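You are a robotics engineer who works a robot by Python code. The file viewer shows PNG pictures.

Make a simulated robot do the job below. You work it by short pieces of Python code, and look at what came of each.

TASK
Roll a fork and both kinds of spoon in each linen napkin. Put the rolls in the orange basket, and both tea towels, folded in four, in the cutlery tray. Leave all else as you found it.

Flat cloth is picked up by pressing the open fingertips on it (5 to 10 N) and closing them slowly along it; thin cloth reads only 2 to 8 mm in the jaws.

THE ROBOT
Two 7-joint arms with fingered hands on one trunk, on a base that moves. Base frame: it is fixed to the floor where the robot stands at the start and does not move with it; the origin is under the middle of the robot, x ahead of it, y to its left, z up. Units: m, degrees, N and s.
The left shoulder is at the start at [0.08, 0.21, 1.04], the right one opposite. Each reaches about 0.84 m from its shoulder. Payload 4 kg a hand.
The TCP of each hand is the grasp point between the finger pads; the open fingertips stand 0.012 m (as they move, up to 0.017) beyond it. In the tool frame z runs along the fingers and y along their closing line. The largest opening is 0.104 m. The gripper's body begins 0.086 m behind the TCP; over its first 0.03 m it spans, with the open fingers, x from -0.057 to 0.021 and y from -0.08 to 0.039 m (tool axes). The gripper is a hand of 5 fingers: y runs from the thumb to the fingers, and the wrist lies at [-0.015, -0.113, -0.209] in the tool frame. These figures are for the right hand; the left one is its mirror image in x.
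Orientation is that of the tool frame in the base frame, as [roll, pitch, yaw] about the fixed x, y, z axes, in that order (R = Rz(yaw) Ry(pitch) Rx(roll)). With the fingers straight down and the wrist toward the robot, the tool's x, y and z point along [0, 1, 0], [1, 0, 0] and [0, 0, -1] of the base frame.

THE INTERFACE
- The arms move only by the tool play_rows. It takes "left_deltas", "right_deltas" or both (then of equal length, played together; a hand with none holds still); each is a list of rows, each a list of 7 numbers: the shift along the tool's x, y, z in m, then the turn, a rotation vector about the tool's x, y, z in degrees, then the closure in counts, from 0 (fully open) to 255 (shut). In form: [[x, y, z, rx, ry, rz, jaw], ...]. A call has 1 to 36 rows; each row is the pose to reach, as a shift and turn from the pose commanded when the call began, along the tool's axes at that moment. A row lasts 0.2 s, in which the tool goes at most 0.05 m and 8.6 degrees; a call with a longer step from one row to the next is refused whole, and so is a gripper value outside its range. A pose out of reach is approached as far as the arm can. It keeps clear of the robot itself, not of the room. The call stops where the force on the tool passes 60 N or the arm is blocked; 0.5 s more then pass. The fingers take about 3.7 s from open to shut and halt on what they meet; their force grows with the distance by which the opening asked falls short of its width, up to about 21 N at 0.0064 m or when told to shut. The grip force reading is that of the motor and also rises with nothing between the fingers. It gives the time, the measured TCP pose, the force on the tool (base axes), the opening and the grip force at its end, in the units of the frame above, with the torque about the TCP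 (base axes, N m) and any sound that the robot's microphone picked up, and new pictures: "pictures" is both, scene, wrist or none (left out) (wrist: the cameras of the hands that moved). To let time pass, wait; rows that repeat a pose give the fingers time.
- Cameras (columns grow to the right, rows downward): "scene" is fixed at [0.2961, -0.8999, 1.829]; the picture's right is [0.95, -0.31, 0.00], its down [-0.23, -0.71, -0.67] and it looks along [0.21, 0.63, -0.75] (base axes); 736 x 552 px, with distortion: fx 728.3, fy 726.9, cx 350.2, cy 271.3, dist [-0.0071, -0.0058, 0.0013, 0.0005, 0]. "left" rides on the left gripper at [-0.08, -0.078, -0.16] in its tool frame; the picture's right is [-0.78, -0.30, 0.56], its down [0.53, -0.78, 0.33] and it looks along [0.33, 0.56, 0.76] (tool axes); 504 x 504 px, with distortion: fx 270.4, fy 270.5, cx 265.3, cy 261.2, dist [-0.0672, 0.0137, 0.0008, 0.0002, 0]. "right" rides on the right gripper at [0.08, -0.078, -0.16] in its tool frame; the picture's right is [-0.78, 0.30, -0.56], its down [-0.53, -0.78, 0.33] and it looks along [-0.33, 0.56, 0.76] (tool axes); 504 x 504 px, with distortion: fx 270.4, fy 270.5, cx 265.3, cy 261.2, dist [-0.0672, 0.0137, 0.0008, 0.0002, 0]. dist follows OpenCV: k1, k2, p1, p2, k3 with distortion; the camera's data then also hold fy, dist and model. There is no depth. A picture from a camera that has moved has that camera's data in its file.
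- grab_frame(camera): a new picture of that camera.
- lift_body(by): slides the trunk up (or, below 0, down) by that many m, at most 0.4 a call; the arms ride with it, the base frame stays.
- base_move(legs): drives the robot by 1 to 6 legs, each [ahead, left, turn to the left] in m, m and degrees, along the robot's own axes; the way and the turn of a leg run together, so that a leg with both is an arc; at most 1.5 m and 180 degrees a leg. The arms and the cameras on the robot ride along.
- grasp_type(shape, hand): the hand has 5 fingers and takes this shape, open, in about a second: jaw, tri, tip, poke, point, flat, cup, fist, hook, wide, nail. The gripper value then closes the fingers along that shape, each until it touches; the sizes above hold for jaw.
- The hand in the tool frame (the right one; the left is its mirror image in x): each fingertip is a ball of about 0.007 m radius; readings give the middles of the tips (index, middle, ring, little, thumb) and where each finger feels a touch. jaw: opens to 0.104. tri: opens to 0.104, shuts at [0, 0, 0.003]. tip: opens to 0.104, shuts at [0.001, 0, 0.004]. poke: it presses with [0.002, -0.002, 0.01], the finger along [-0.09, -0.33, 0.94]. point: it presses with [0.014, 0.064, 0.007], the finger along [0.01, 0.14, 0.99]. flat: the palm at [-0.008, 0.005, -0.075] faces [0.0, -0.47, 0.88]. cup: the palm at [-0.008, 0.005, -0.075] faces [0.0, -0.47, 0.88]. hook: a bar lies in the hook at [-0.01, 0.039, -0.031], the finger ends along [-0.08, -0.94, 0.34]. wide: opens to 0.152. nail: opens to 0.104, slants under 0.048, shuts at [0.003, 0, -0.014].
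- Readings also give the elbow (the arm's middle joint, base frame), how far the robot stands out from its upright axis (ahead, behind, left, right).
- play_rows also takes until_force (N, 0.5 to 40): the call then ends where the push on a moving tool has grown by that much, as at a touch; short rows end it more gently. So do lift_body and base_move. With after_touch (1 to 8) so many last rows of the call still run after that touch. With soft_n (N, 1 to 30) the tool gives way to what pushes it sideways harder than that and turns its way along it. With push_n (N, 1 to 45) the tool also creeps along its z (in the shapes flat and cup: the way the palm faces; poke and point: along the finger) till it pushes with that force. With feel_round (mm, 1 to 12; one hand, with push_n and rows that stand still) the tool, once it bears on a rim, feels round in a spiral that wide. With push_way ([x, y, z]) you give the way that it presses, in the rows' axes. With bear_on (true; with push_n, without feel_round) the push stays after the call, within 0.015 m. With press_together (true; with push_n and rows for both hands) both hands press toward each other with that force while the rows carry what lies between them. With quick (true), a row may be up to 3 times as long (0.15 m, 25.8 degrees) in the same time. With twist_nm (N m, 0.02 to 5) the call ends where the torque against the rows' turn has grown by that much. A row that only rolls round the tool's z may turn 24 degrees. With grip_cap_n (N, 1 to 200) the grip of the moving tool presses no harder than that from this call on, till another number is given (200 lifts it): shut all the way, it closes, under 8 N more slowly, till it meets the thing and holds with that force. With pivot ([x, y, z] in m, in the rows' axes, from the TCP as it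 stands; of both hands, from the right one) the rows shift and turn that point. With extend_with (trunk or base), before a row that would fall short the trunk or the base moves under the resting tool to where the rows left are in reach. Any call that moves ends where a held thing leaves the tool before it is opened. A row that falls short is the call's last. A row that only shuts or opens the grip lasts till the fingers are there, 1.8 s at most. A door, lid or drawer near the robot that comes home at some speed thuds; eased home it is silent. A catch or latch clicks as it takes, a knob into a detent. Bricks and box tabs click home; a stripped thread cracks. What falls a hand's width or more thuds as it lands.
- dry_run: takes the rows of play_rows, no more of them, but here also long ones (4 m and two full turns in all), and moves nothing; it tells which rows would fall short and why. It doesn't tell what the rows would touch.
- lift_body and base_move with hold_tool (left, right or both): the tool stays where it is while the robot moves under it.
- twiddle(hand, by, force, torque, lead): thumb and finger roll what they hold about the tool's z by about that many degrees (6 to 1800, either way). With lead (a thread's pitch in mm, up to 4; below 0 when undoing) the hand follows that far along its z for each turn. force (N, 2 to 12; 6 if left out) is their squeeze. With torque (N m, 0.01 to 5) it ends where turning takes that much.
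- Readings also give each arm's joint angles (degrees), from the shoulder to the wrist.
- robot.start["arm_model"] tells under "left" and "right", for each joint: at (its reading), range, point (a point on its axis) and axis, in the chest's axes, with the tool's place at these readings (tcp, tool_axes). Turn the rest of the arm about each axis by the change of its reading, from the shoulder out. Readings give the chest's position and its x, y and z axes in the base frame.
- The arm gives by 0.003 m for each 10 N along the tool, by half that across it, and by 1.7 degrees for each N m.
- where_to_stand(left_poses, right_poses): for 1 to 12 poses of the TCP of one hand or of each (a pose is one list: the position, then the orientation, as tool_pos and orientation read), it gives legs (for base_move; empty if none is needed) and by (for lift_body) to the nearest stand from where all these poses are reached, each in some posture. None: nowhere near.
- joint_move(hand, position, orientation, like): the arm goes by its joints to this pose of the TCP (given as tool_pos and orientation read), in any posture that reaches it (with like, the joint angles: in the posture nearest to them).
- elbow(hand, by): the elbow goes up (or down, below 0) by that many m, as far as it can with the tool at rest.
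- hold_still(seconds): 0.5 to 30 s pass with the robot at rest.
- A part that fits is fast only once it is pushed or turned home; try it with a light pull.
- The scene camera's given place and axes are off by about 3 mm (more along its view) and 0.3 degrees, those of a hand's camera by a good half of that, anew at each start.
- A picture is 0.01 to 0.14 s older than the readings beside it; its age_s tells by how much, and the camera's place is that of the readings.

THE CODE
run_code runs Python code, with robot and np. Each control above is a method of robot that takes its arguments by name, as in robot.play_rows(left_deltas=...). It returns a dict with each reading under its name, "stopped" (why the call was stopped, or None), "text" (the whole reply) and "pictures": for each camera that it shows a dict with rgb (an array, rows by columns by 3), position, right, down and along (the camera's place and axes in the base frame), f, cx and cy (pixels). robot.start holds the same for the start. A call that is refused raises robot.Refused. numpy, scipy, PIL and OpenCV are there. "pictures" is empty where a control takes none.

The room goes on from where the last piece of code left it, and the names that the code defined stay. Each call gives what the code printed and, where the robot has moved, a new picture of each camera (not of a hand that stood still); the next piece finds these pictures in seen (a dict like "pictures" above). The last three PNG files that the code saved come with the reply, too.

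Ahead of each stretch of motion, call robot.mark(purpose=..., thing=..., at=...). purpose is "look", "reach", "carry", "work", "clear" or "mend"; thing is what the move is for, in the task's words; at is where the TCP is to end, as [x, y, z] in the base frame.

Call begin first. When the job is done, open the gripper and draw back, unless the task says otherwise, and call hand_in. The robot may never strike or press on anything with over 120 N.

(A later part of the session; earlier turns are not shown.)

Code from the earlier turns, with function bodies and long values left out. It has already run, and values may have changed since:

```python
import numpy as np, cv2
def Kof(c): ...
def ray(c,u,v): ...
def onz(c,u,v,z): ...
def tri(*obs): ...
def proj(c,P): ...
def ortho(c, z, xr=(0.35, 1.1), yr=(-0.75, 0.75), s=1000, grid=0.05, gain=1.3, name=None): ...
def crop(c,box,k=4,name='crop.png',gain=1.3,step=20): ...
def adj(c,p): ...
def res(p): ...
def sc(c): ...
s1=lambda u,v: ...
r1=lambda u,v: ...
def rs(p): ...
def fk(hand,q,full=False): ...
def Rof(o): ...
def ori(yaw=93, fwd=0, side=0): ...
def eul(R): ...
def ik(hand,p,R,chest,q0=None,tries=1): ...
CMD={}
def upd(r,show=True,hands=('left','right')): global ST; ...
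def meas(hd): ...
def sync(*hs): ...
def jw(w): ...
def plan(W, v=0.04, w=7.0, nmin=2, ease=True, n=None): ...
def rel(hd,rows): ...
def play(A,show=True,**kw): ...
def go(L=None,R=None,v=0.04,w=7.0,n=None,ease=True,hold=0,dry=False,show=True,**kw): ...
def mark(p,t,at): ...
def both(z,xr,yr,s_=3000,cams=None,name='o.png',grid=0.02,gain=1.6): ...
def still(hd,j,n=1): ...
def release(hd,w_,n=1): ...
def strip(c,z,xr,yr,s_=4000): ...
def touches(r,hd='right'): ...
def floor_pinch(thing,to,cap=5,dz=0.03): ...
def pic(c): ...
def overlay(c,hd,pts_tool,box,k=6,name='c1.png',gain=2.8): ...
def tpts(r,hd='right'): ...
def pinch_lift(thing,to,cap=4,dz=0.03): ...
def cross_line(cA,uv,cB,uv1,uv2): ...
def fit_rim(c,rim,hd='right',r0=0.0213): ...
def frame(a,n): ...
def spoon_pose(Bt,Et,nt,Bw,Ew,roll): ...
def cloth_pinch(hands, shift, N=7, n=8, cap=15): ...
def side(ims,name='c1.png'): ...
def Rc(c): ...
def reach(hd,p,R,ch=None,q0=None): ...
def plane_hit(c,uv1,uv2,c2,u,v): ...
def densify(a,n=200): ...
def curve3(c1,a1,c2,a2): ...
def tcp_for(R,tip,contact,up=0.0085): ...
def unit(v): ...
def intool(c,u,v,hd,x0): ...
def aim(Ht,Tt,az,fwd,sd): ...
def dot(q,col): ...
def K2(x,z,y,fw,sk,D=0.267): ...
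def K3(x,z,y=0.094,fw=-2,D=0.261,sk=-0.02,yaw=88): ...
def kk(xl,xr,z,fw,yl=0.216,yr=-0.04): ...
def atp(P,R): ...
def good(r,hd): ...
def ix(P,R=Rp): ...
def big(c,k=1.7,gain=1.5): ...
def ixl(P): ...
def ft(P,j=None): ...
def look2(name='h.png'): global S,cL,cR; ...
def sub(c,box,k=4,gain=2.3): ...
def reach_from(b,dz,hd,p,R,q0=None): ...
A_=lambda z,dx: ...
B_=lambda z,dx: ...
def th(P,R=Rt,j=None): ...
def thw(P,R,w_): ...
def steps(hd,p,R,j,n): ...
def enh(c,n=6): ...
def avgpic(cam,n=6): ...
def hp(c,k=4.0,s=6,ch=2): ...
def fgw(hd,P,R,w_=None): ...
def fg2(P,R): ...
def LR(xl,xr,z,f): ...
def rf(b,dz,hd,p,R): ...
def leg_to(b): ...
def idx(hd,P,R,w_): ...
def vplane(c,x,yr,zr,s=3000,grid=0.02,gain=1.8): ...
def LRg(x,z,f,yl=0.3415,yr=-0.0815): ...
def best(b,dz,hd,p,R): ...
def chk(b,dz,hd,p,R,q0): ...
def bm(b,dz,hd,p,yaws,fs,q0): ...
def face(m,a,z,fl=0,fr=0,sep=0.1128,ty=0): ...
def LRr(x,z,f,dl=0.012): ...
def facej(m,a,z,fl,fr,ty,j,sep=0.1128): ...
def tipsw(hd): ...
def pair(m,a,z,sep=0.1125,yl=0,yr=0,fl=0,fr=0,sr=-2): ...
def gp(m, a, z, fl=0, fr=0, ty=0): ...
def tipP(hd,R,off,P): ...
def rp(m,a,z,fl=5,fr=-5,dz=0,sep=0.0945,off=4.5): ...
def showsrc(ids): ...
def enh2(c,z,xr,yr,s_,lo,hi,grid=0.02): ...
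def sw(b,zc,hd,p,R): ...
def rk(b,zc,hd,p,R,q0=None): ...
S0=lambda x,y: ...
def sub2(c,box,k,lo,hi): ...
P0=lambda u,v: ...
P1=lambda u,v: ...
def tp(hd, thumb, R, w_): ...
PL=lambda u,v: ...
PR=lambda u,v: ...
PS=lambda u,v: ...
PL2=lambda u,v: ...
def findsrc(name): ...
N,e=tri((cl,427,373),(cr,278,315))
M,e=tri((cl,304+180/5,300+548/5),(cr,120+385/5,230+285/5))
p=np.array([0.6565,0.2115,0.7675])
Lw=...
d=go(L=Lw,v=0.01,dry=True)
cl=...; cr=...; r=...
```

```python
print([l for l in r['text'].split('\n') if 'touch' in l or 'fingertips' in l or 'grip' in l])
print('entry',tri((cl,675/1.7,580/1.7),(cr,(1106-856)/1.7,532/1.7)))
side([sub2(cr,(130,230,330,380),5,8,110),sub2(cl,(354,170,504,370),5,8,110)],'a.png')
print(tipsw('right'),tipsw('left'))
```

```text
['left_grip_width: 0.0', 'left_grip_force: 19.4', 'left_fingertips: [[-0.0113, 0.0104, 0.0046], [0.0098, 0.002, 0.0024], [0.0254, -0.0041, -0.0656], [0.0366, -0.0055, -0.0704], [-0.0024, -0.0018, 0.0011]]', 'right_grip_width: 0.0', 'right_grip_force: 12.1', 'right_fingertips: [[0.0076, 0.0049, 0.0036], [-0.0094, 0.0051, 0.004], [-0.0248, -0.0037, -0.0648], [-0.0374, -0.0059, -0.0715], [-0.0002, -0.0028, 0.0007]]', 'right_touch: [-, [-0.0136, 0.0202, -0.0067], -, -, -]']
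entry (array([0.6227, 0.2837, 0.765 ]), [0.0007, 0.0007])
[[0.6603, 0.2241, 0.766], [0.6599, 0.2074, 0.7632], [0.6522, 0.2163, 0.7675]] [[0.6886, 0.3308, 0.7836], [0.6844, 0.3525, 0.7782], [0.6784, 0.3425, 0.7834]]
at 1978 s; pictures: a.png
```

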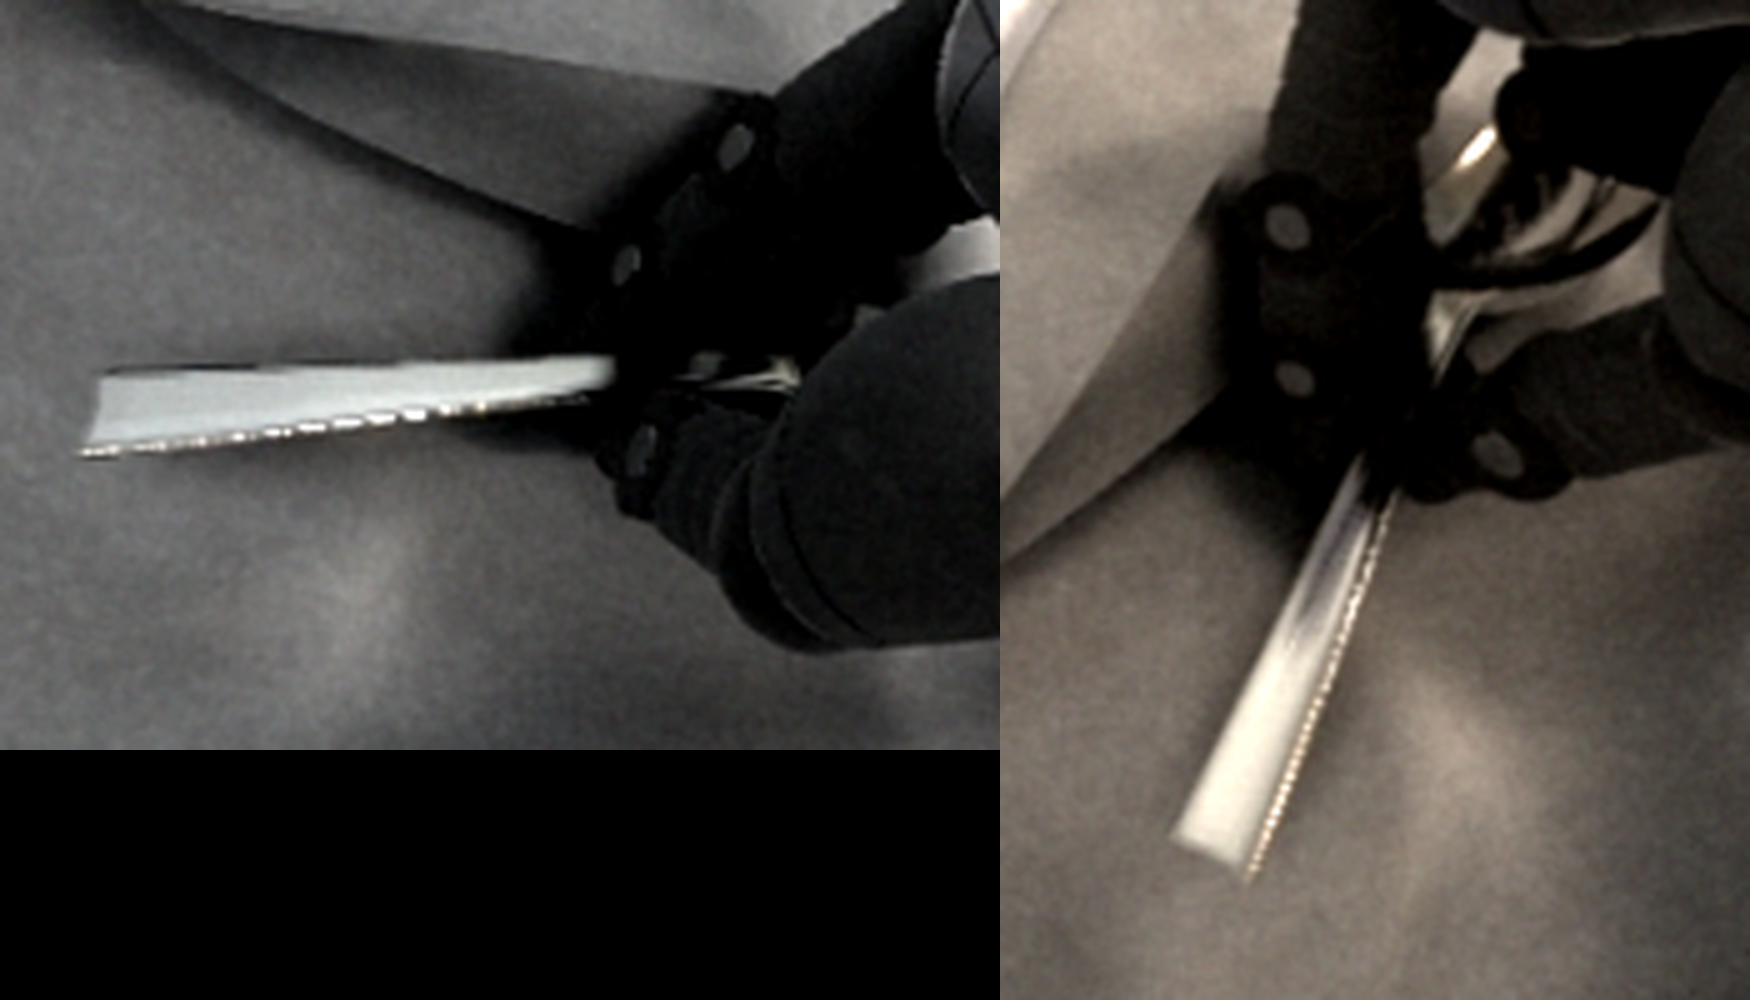

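```python
J,e=tri((cl,443,232),(cr,285,305.6));print(J,e)
E=np.array([0.6227,0.2837,0.765]);print(np.linalg.norm(J-E),np.degrees(np.arctan2(*(E-J)[[1,0]])))
cs=avgpic('scene',6)
side([sub2(cr,(230,260,320,350),10,3,60),sub2(cl,(400,200,490,290),10,3,60)],'a.png')
sub2(cs,(290,150,440,250),7,10,130).save('b.png')
for P in tipsw('right'):print(proj(cl,P),proj(cr,P))
```

```text
[0.6687 0.1963 0.765 ] [0.0008, 0.0008]
0.09876618854648586 117.75854060105998
[[424.18576087 255.49026679]] [[250.17993632 300.44163861]]
[[440.57016062 246.6017645 ]] [[268.00653302 311.28150774]]
[[441.17843024 256.15323017]] [[257.45610807 314.13832429]]
at 1978 s; pictures: a.png, b.png
```

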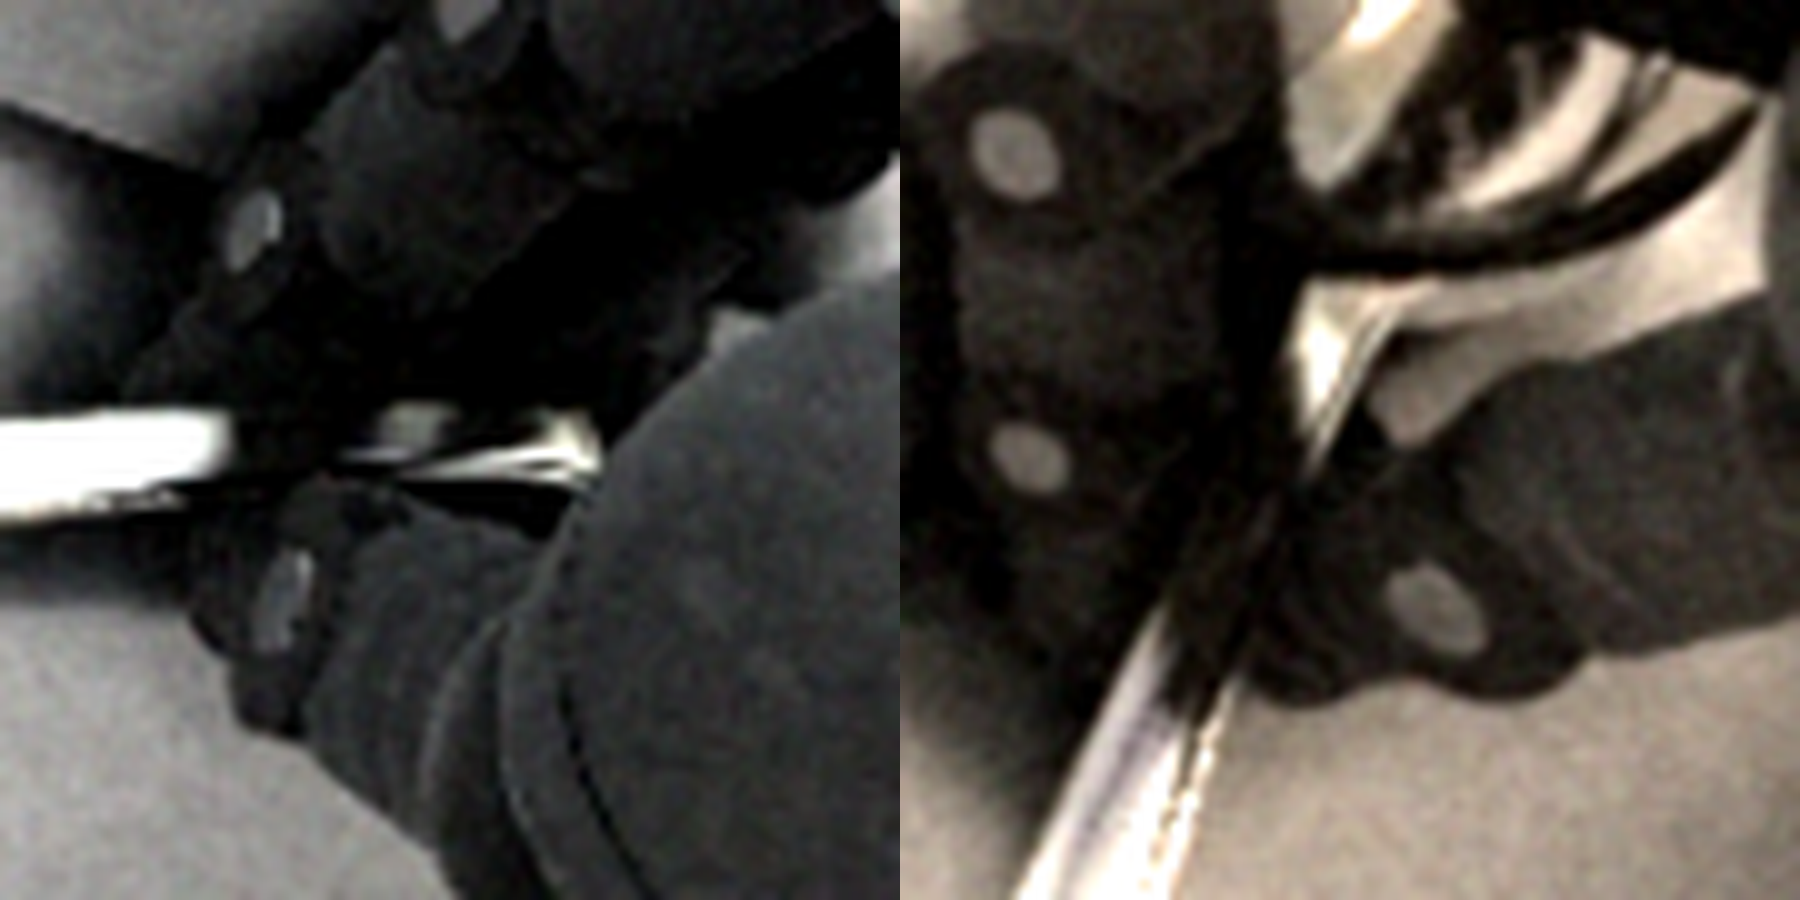

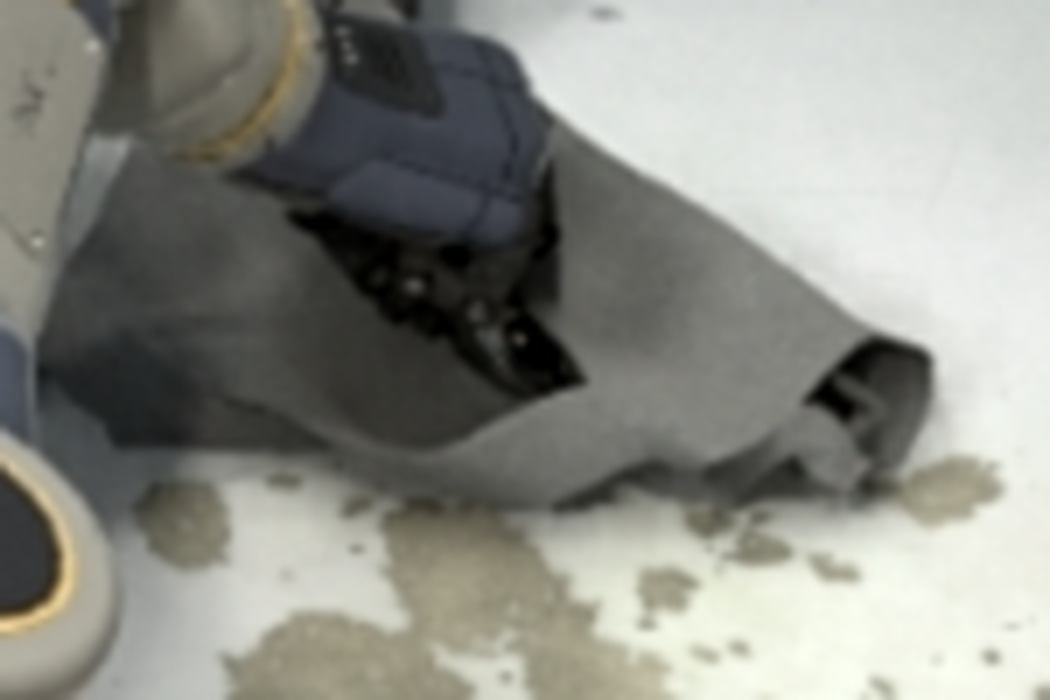

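```python
sync()
Rw=[((0.655,0.210,0.782),ori(90,2,8),255),((0.652,0.198,0.798),ori(92,2,8),255),((0.650,0.186,0.803),ori(92,2,8),255)]
mark('mend','oval spoon: draw it out of the napkin',Rw[-1][0])
r=go(R=Rw,v=0.006,w=3,until_force=9,grip_cap_n=16)
print(good(r,'left'),good(r,'right'),r['left_contact_force'])
cl=avgpic('left',5);cr=avgpic('right',5)
side([big(cl,1.7,1.8),big(cr,1.7,2.0)],'a.png')
```

```text
t 1981.1 stopped: None
  right [0.6496, 0.1847, 0.8025] [178.0, -8.1, 92.0] F [-0.7, 1.1, -2.2] w 0.0 gf 6.9 q [-3.3, 64.7, -79.1, 66.6, 27.9, -67.8, 75.1] el [0.426, -0.147, 1.0]
  > right joints allow a turn about the tool's z of: [70.0, -110.0]
  > stops so far: 1, the hardest at 63 N
(0.0127, 0.0149) (0.0114, 0.0117) [-1.1, -1.1, 0.7]
at 1982 s; pictures: scene, right, a.png
```

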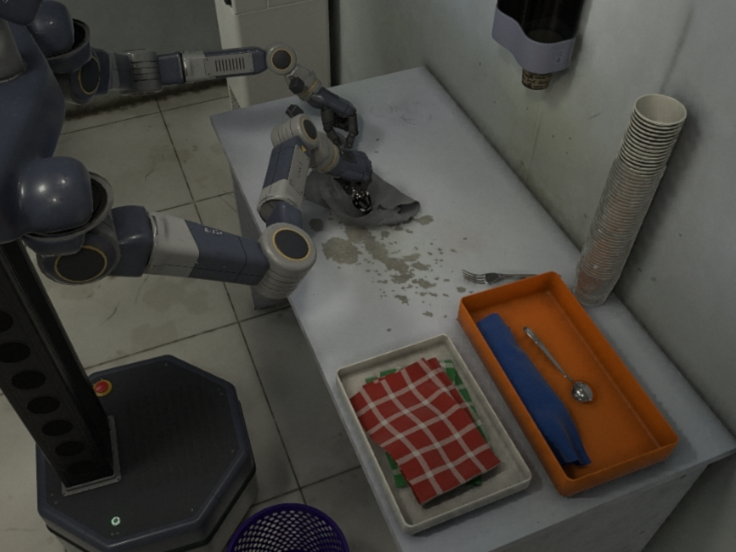

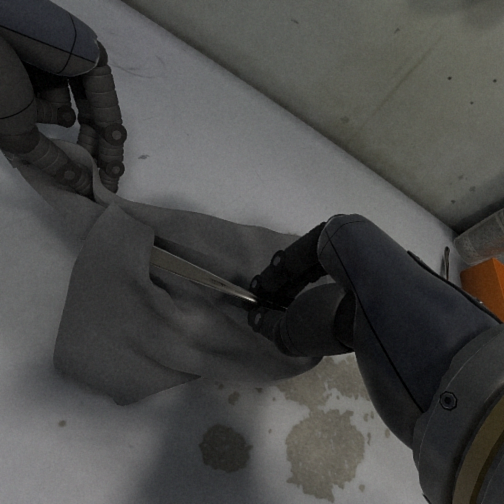

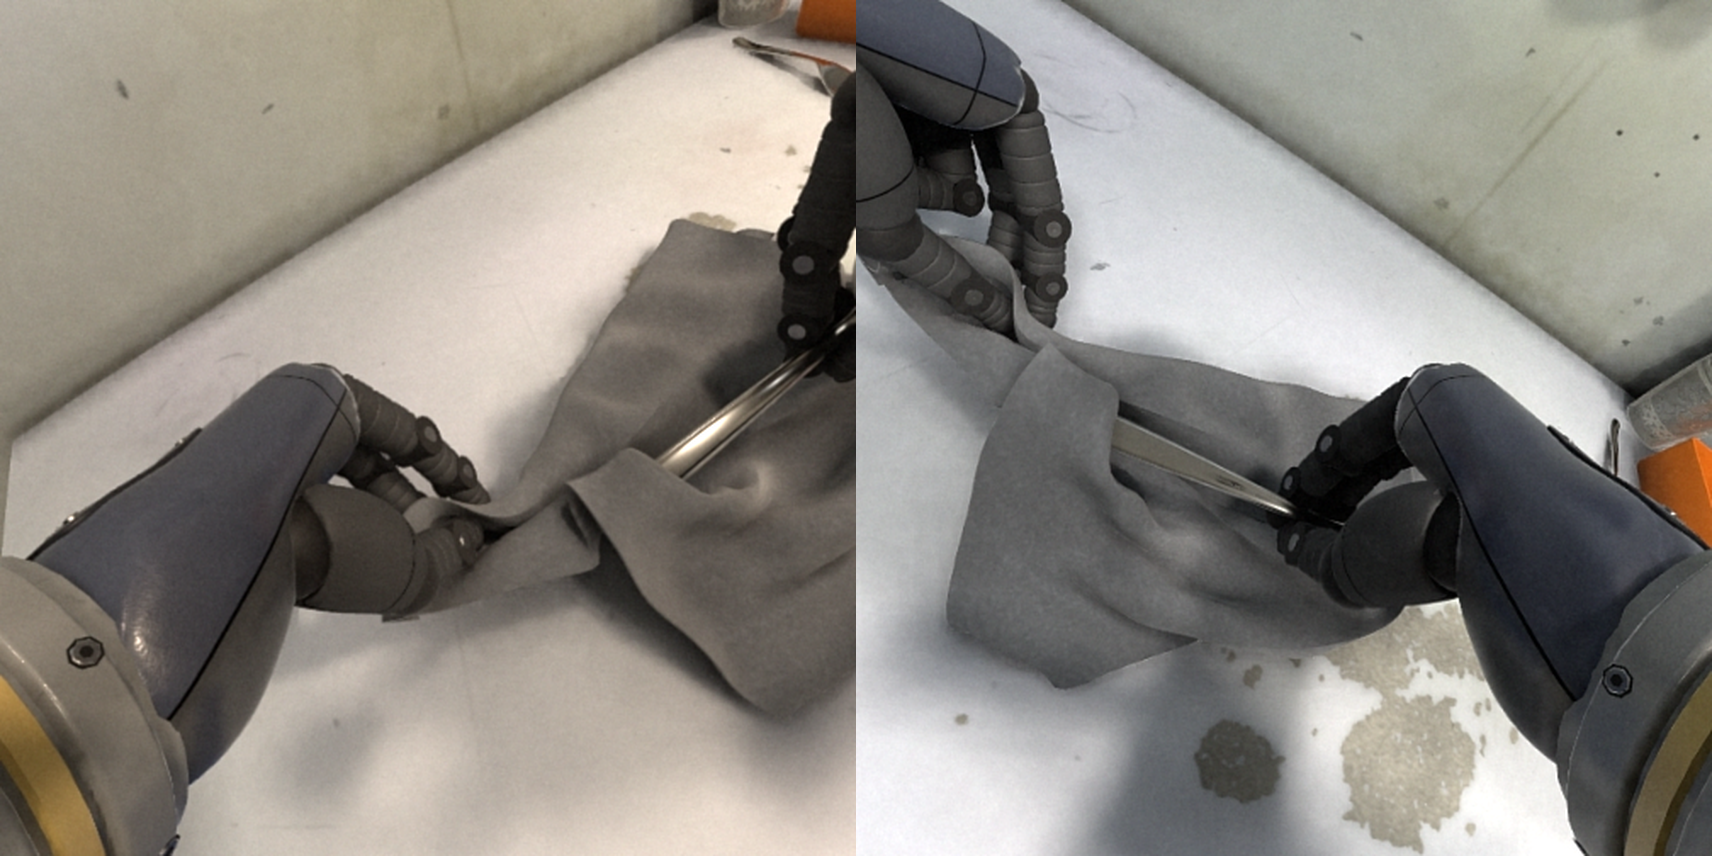

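```python
Rw=[((0.647,0.165,0.800),ori(88,2,8),255),((0.644,0.145,0.797),ori(86,2,8),255)]
mark('mend','oval spoon: draw it out of the napkin',Rw[-1][0])
r=go(R=Rw,v=0.004,w=3,until_force=12,grip_cap_n=18)
print(good(r,'left'),good(r,'right'),r['left_contact_force'])
cl=avgpic('left',5);cr=avgpic('right',5)
side([big(cl,1.7,1.8),big(cr,1.7,2.0)],'a.png')
```

```text
t 1984.6 stopped: None
  right [0.6435, 0.1449, 0.7965] [177.9, -8.1, 86.1] F [-1.0, 3.1, -2.7] w 0.0 gf 16.2 q [2.7, 62.4, -81.0, 73.2, 24.7, -72.2, 80.4] el [0.419, -0.176, 0.989]
  > right_touch: [[0.0101, 0.004, -0.0128], [-0.0107, 0.016, -0.0122], -, -, -]
  > right joints allow a turn about the tool's z of: [80.0, -130.0]
  > stops so far: 1, the hardest at 63 N
(0.0128, 0.0149) (0.0104, 0.0104) [-0.6, -2.8, 1.5]
at 1985 s; pictures: scene, right, a.png
```

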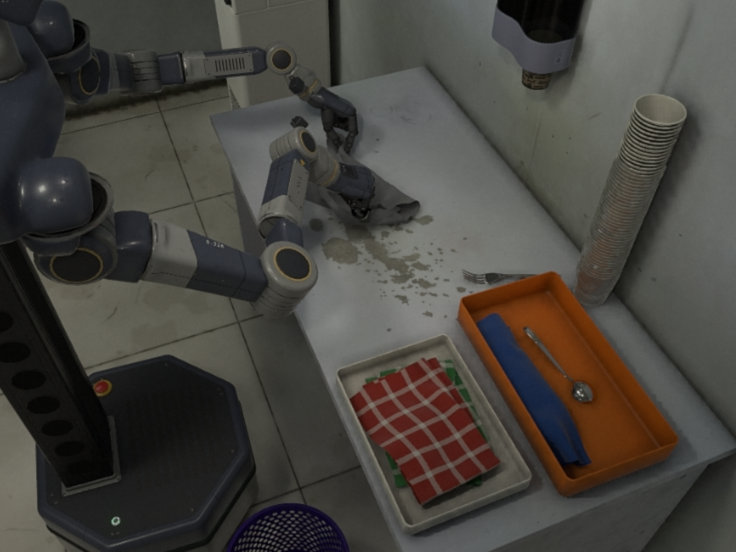

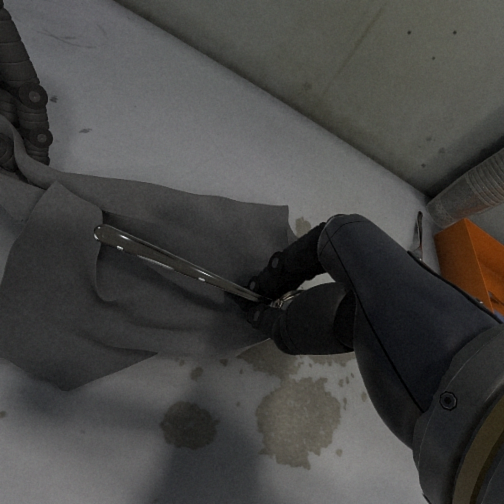

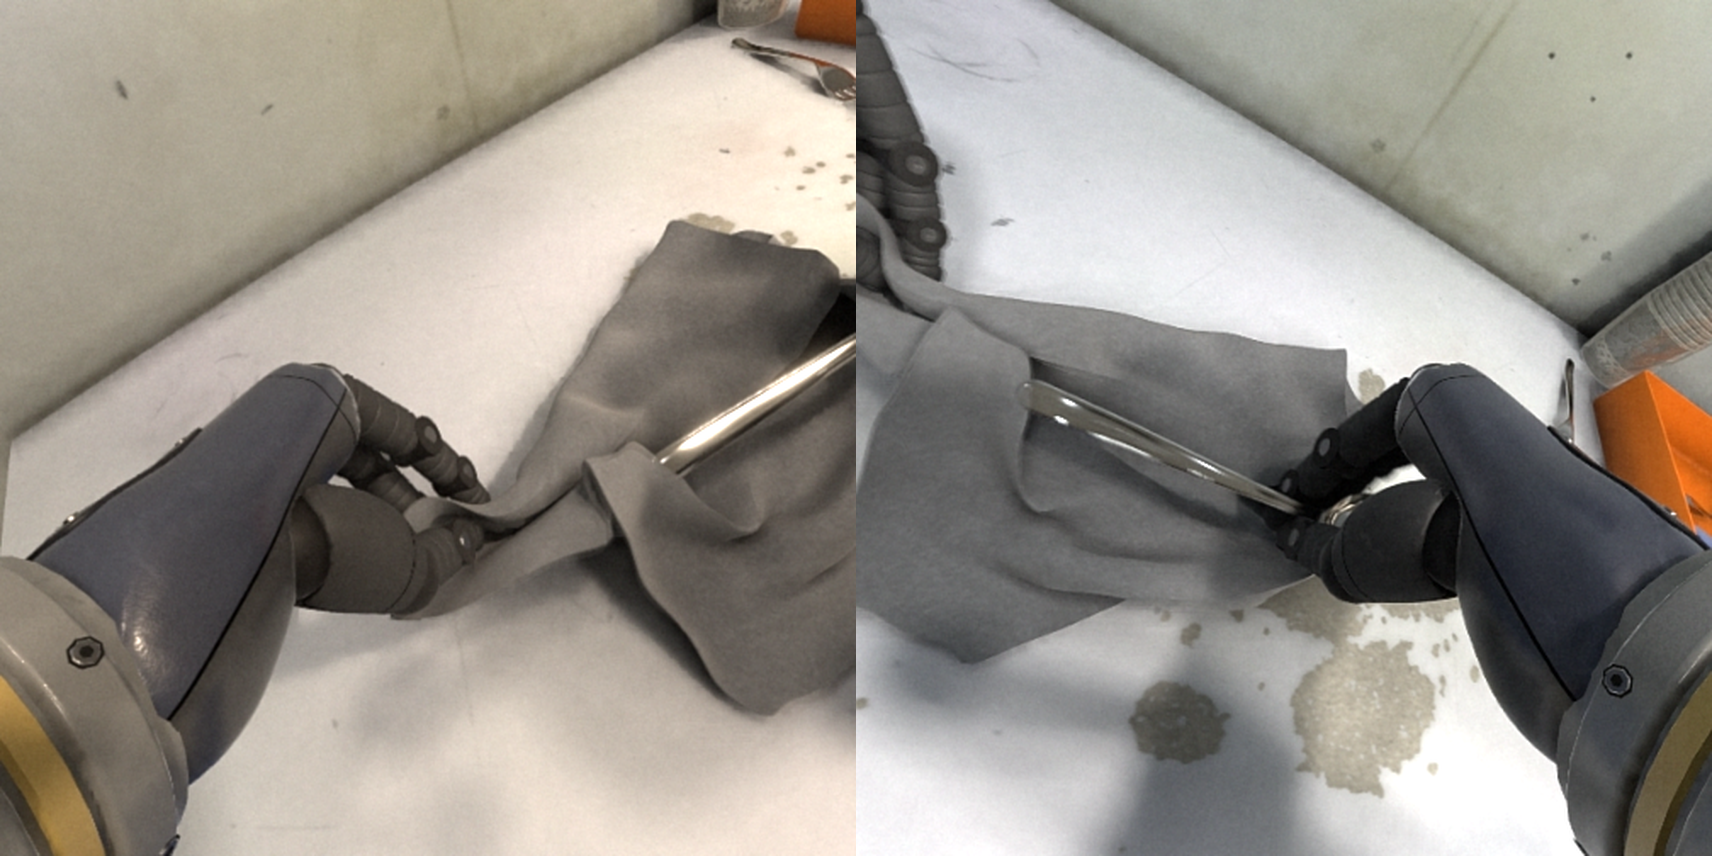

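```python
Rw=[((0.640,0.118,0.792),ori(86,2,8),255)]
mark('mend','oval spoon: draw it out of the napkin',Rw[-1][0])
r=go(R=Rw,v=0.004,w=3,until_force=12,grip_cap_n=18)
print(good(r,'left'),good(r,'right'),r['left_contact_force'])
cl=avgpic('left',5);cr=avgpic('right',5)
side([big(cl,1.7,1.8),big(cr,1.7,2.0)],'a.png')
```

```text
t 1987.2 stopped: None
  right [0.6394, 0.1166, 0.792] [177.8, -8.1, 86.0] F [-1.3, -0.6, -2.1] w 0.0 gf 8.1 q [8.7, 61.2, -83.4, 78.0, 24.1, -71.8, 79.9] el [0.411, -0.202, 0.985]
  > right_touch: [[0.0113, 0.0056, -0.0154], [-0.0123, 0.0166, -0.0168], -, -, -]
  > right joints allow a turn about the tool's z of: [90.0, -130.0]
  > stops so far: 1, the hardest at 63 N
(0.0128, 0.0149) (0.0108, 0.0108) [-0.4, -0.4, 0.9]
at 1987 s; pictures: scene, right, a.png
```

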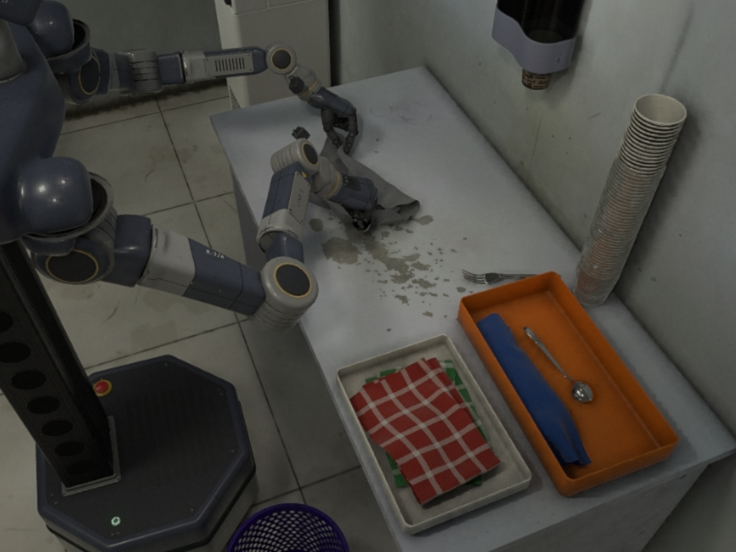

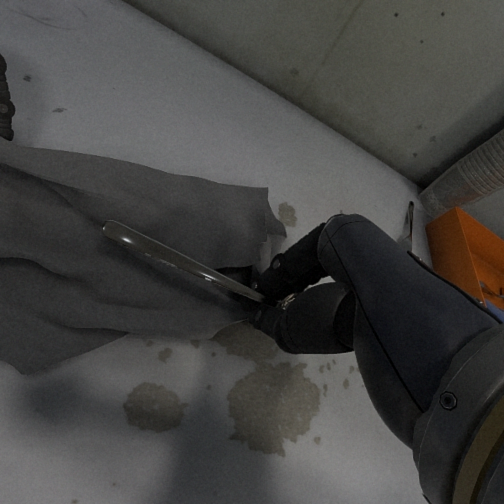

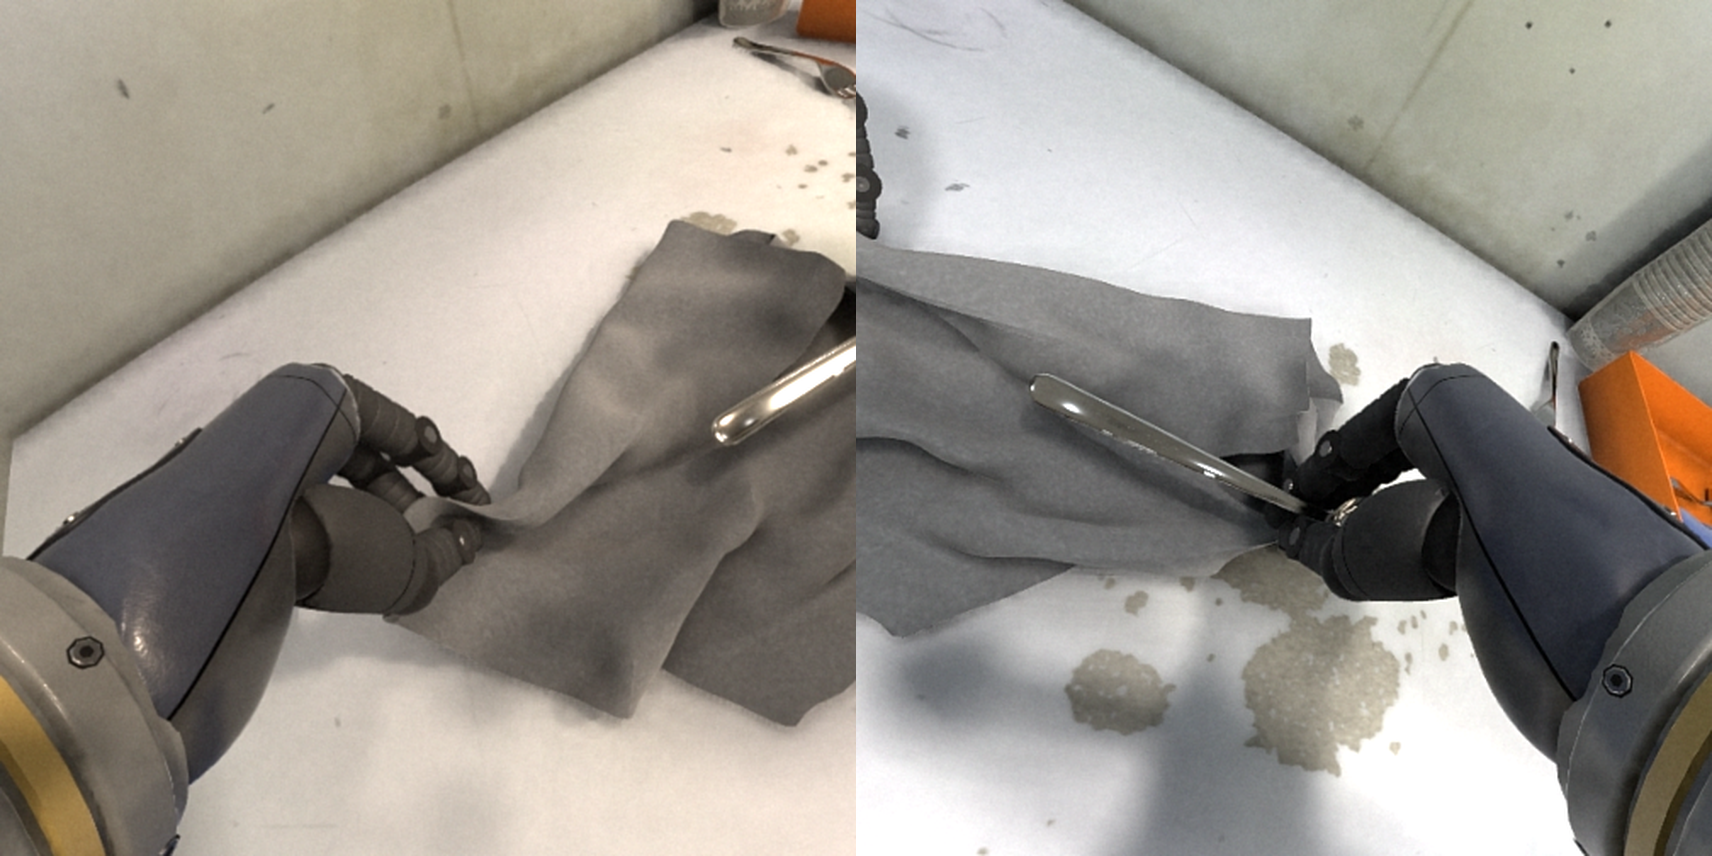

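```python
cs=avgpic('scene',3)
for uv in [(337,369),(446,335),(458,303),(555,272)]:print(onz(cs,*uv,0.79).round(3),onz(cs,*uv,0.808).round(3))
showsrc([173,175,178,179,181,182,183,187,189,191,192,193,196,199,202,206,209,211,213,216])
```

```text
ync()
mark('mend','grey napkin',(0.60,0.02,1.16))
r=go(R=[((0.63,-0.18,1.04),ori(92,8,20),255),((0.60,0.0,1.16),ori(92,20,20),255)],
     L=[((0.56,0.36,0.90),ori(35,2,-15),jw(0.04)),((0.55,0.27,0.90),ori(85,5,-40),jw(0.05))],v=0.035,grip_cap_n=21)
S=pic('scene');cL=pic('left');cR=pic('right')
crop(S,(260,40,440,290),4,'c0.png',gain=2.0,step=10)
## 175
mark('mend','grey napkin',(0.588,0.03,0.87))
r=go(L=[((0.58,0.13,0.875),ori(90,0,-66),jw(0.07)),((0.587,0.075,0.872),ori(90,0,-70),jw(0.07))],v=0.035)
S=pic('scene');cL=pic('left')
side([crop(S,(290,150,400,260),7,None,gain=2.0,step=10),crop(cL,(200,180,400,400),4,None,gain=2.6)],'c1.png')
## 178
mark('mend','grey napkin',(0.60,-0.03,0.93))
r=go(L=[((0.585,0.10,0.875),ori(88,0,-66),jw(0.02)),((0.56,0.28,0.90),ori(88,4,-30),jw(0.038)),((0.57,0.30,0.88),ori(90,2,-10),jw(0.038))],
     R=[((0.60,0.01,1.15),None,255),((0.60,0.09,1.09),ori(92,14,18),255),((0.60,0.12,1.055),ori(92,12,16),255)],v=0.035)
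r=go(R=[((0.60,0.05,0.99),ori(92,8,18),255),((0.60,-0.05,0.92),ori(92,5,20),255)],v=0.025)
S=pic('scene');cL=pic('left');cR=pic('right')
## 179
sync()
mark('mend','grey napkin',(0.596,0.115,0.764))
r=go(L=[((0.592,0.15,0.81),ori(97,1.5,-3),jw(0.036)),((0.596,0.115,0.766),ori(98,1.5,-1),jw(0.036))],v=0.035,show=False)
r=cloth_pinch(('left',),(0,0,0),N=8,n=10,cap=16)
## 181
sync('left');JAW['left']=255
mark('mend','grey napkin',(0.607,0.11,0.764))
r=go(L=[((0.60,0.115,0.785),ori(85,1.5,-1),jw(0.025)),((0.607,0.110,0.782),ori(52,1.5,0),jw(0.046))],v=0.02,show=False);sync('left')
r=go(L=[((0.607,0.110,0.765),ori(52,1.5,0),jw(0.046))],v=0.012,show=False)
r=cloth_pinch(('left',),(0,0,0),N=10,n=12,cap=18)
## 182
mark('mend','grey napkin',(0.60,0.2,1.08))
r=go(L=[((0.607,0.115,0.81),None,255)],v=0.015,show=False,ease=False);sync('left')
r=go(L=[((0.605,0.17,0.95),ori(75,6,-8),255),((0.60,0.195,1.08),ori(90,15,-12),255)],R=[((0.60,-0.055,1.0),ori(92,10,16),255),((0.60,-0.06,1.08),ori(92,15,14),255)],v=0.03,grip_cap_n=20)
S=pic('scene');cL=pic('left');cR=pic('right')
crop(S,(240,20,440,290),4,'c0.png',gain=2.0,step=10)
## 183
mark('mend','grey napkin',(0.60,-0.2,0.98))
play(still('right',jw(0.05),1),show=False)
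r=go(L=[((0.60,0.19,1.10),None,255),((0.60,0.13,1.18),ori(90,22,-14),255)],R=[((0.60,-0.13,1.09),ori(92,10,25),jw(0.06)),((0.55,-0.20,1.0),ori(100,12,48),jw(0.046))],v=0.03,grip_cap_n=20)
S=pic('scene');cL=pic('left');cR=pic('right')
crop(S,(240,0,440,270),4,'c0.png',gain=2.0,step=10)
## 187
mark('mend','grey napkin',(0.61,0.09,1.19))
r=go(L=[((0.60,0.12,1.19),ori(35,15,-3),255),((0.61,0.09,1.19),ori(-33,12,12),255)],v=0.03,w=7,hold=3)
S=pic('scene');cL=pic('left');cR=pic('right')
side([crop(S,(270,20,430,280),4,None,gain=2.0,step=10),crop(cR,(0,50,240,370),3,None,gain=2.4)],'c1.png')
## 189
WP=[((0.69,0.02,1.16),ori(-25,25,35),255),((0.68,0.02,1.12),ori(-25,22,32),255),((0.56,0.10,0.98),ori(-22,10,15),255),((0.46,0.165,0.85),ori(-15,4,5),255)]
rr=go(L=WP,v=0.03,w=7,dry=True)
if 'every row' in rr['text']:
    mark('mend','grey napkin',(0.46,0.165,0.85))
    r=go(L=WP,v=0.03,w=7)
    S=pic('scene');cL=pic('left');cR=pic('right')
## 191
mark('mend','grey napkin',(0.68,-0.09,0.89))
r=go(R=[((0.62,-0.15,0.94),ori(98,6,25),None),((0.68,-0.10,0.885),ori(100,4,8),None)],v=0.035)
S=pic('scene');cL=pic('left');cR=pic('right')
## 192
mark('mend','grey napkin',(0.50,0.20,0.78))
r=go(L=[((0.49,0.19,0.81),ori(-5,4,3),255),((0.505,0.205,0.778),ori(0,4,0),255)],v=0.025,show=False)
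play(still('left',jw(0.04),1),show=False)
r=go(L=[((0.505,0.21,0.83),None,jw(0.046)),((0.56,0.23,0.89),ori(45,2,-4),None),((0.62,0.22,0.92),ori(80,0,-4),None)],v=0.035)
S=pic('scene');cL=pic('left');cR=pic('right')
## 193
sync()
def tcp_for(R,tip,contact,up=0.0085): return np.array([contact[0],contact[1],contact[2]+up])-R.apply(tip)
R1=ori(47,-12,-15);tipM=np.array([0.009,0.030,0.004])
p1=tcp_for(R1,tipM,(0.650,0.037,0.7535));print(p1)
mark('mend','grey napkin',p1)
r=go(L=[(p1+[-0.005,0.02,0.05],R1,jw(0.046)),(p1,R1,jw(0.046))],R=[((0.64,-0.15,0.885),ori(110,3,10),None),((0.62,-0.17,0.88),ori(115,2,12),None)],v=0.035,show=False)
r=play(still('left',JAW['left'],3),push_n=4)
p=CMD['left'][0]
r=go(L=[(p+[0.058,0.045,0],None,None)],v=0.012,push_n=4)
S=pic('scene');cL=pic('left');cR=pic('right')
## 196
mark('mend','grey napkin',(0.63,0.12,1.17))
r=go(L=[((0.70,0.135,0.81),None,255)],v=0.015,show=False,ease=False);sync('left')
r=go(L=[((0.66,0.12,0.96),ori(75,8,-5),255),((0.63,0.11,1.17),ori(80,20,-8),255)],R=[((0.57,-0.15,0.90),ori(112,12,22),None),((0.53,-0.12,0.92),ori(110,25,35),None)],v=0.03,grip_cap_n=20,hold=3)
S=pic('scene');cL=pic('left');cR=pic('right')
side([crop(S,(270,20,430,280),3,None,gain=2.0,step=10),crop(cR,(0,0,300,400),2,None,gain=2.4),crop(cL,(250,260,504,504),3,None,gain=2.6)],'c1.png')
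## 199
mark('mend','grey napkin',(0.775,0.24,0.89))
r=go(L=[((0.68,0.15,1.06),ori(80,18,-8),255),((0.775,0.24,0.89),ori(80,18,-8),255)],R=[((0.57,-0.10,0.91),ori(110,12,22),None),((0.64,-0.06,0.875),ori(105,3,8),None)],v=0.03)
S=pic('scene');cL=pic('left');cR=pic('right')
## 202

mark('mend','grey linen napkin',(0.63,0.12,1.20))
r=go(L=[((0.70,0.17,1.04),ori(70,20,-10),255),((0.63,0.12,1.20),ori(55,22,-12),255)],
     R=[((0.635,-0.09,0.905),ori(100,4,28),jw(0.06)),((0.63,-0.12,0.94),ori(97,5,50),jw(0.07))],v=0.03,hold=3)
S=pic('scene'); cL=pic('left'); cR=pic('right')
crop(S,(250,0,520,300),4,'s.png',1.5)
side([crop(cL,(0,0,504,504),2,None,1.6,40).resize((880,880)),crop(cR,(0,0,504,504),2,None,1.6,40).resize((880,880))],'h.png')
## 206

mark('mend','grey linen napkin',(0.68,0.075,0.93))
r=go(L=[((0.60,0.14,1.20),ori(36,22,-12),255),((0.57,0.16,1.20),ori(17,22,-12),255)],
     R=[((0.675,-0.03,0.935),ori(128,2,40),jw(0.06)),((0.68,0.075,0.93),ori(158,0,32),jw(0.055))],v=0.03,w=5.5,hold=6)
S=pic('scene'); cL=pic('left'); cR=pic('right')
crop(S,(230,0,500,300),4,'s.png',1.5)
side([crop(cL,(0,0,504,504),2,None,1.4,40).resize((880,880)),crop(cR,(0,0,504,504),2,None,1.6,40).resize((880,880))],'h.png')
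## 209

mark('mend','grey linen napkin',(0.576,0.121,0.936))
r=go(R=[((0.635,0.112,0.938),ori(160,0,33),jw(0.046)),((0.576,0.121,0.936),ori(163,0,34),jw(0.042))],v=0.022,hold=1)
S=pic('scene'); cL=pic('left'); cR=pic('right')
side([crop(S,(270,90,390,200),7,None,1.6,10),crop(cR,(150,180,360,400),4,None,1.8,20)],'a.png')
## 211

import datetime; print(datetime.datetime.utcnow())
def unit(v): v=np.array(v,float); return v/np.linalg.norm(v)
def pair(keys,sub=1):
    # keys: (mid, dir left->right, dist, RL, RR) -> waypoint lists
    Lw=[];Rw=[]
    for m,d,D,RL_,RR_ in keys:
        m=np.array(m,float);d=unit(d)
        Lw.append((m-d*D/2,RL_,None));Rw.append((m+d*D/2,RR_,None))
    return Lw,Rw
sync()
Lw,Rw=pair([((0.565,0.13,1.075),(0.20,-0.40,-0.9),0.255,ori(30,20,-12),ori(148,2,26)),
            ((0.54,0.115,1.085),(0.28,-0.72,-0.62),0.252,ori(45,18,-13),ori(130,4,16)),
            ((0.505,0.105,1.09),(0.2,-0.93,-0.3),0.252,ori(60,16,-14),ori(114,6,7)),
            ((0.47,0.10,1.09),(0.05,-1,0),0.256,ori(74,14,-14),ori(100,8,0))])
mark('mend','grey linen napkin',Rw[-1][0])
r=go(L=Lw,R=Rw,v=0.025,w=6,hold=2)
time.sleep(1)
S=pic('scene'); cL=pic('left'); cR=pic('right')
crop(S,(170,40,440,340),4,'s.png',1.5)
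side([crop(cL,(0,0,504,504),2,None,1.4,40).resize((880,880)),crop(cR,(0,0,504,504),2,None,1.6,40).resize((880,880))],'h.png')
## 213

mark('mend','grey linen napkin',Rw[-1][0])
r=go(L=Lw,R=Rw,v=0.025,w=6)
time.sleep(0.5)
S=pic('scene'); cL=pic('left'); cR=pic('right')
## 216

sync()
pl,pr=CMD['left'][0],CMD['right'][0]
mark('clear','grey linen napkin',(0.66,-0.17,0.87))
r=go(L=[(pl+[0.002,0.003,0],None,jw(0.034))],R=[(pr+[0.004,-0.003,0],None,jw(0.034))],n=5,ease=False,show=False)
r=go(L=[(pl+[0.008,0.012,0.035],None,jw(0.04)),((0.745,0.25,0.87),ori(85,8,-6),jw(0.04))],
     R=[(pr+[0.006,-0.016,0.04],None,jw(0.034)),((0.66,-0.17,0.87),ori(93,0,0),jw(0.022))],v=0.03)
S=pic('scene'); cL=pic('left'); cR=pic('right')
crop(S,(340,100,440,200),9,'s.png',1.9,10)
at 1987 s; pictures: none, as the robot has not moved
```

```python
for uv in [(337,369),(446,335),(458,303),(555,272)]:print(onz(cs,*uv,0.79).round(3),onz(cs,*uv,0.808).round(3))
E,e=tri((cl,716/1.7,434/1.7),(cr,(1032-856)/1.7,385/1.7));print('end',E,e,meas('right')[0])
sub2(cs,(290,150,440,250),7,10,130).save('b.png')
```

```text
[ 0.489 -0.229  0.79 ] [ 0.486 -0.241  0.808]
[ 0.694 -0.221  0.79 ] [ 0.687 -0.233  0.808]
[ 0.743 -0.16   0.79 ] [ 0.736 -0.173  0.808]
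[ 0.949 -0.148  0.79 ] [ 0.938 -0.161  0.808]
end [0.6552 0.2364 0.7824] [0.0006, 0.0006] [0.6394 0.1166 0.792 ]
at 1987 s; pictures: b.png
```

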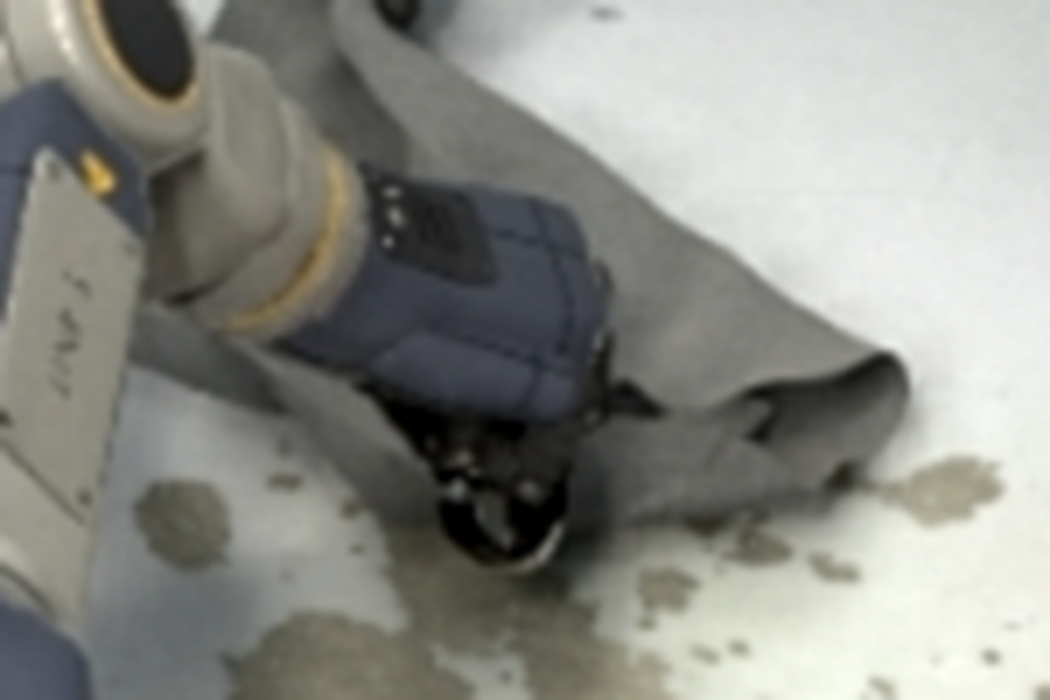

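```python
sync()
pL,RL=CMD['left']
Rw=[((0.625,0.03,0.797),ori(88,2,8),255),((0.606,-0.085,0.788),ori(92,1,8),255),((0.600,-0.112,0.7725),ori(93,0,8),255),((0.600,-0.114,0.7645),ori(93,0,9),255)]
Lw=[(pL+[0,0,0.003],RL,255),((0.675,0.335,0.83),ori(80,4,-18),255),((0.668,0.315,0.875),ori(81,6,-16),255),((0.665,0.305,0.895),ori(82,7,-15),255)]
d=go(L=Lw,R=Rw,v=0.02,dry=True)
if 'every row is in reach' in d['text']:
    mark('mend','oval spoon',Rw[-1][0])
    r=go(L=Lw,R=Rw,v=0.016,w=3,hold=1)
    print(good(r,'left'),good(r,'right'))
    cl=avgpic('left',5);cr=avgpic('right',5)
    side([big(cl,1.7,1.8),big(cr,1.7,2.0)],'a.png')
```

```text
16 rows; every row is in reach
left fingertips at the last pose, as now bent (base frame): [[0.675, 0.291, 0.894], [0.666, 0.314, 0.892], [0.66, 0.346, 0.952], [0.659, 0.359, 0.952], [0.664, 0.302, 0.894]]
right fingertips at the last pose, as now bent (base frame): [[0.605, -0.103, 0.76], [0.603, -0.123, 0.758], [0.598, -0.148, 0.824], [0.597, -0.161, 0.828], [0.599, -0.112, 0.762]]
t 1992.4 stopped: None
  left [0.6648, 0.3038, 0.8953] [173.0, 14.5, 80.0] F [-1.7, 1.4, 0.3] w 0.0 gf 20.1 q [60.9, 66.0, -75.9, 90.3, 65.6, -56.9, 20.2] el [0.279, 0.526, 1.005]
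  right [0.6005, -0.1136, 0.7634] [-179.9, -9.0, 93.0] F [0.2, 1.2, -1.2] w 0.0 gf 8.2 q [59.0, 59.2, -98.8, 96.4, 38.8, -52.3, 47.6] el [0.27, -0.374, 0.981]
  > right_touch: [[0.0104, 0.0052, -0.0149], [-0.0123, 0.0164, -0.0153], -, -, -]
  > left joints allow a turn about the tool's z of: [120.0, -170.0]
  > right joints allow a turn about the tool's z of: [150.0, -180.0]
  > stops so far: 1, the hardest at 63 N
(0.0128, 0.0149) (0.0108, 0.0108)
at 1992 s; pictures: scene, right, left, a.png
```

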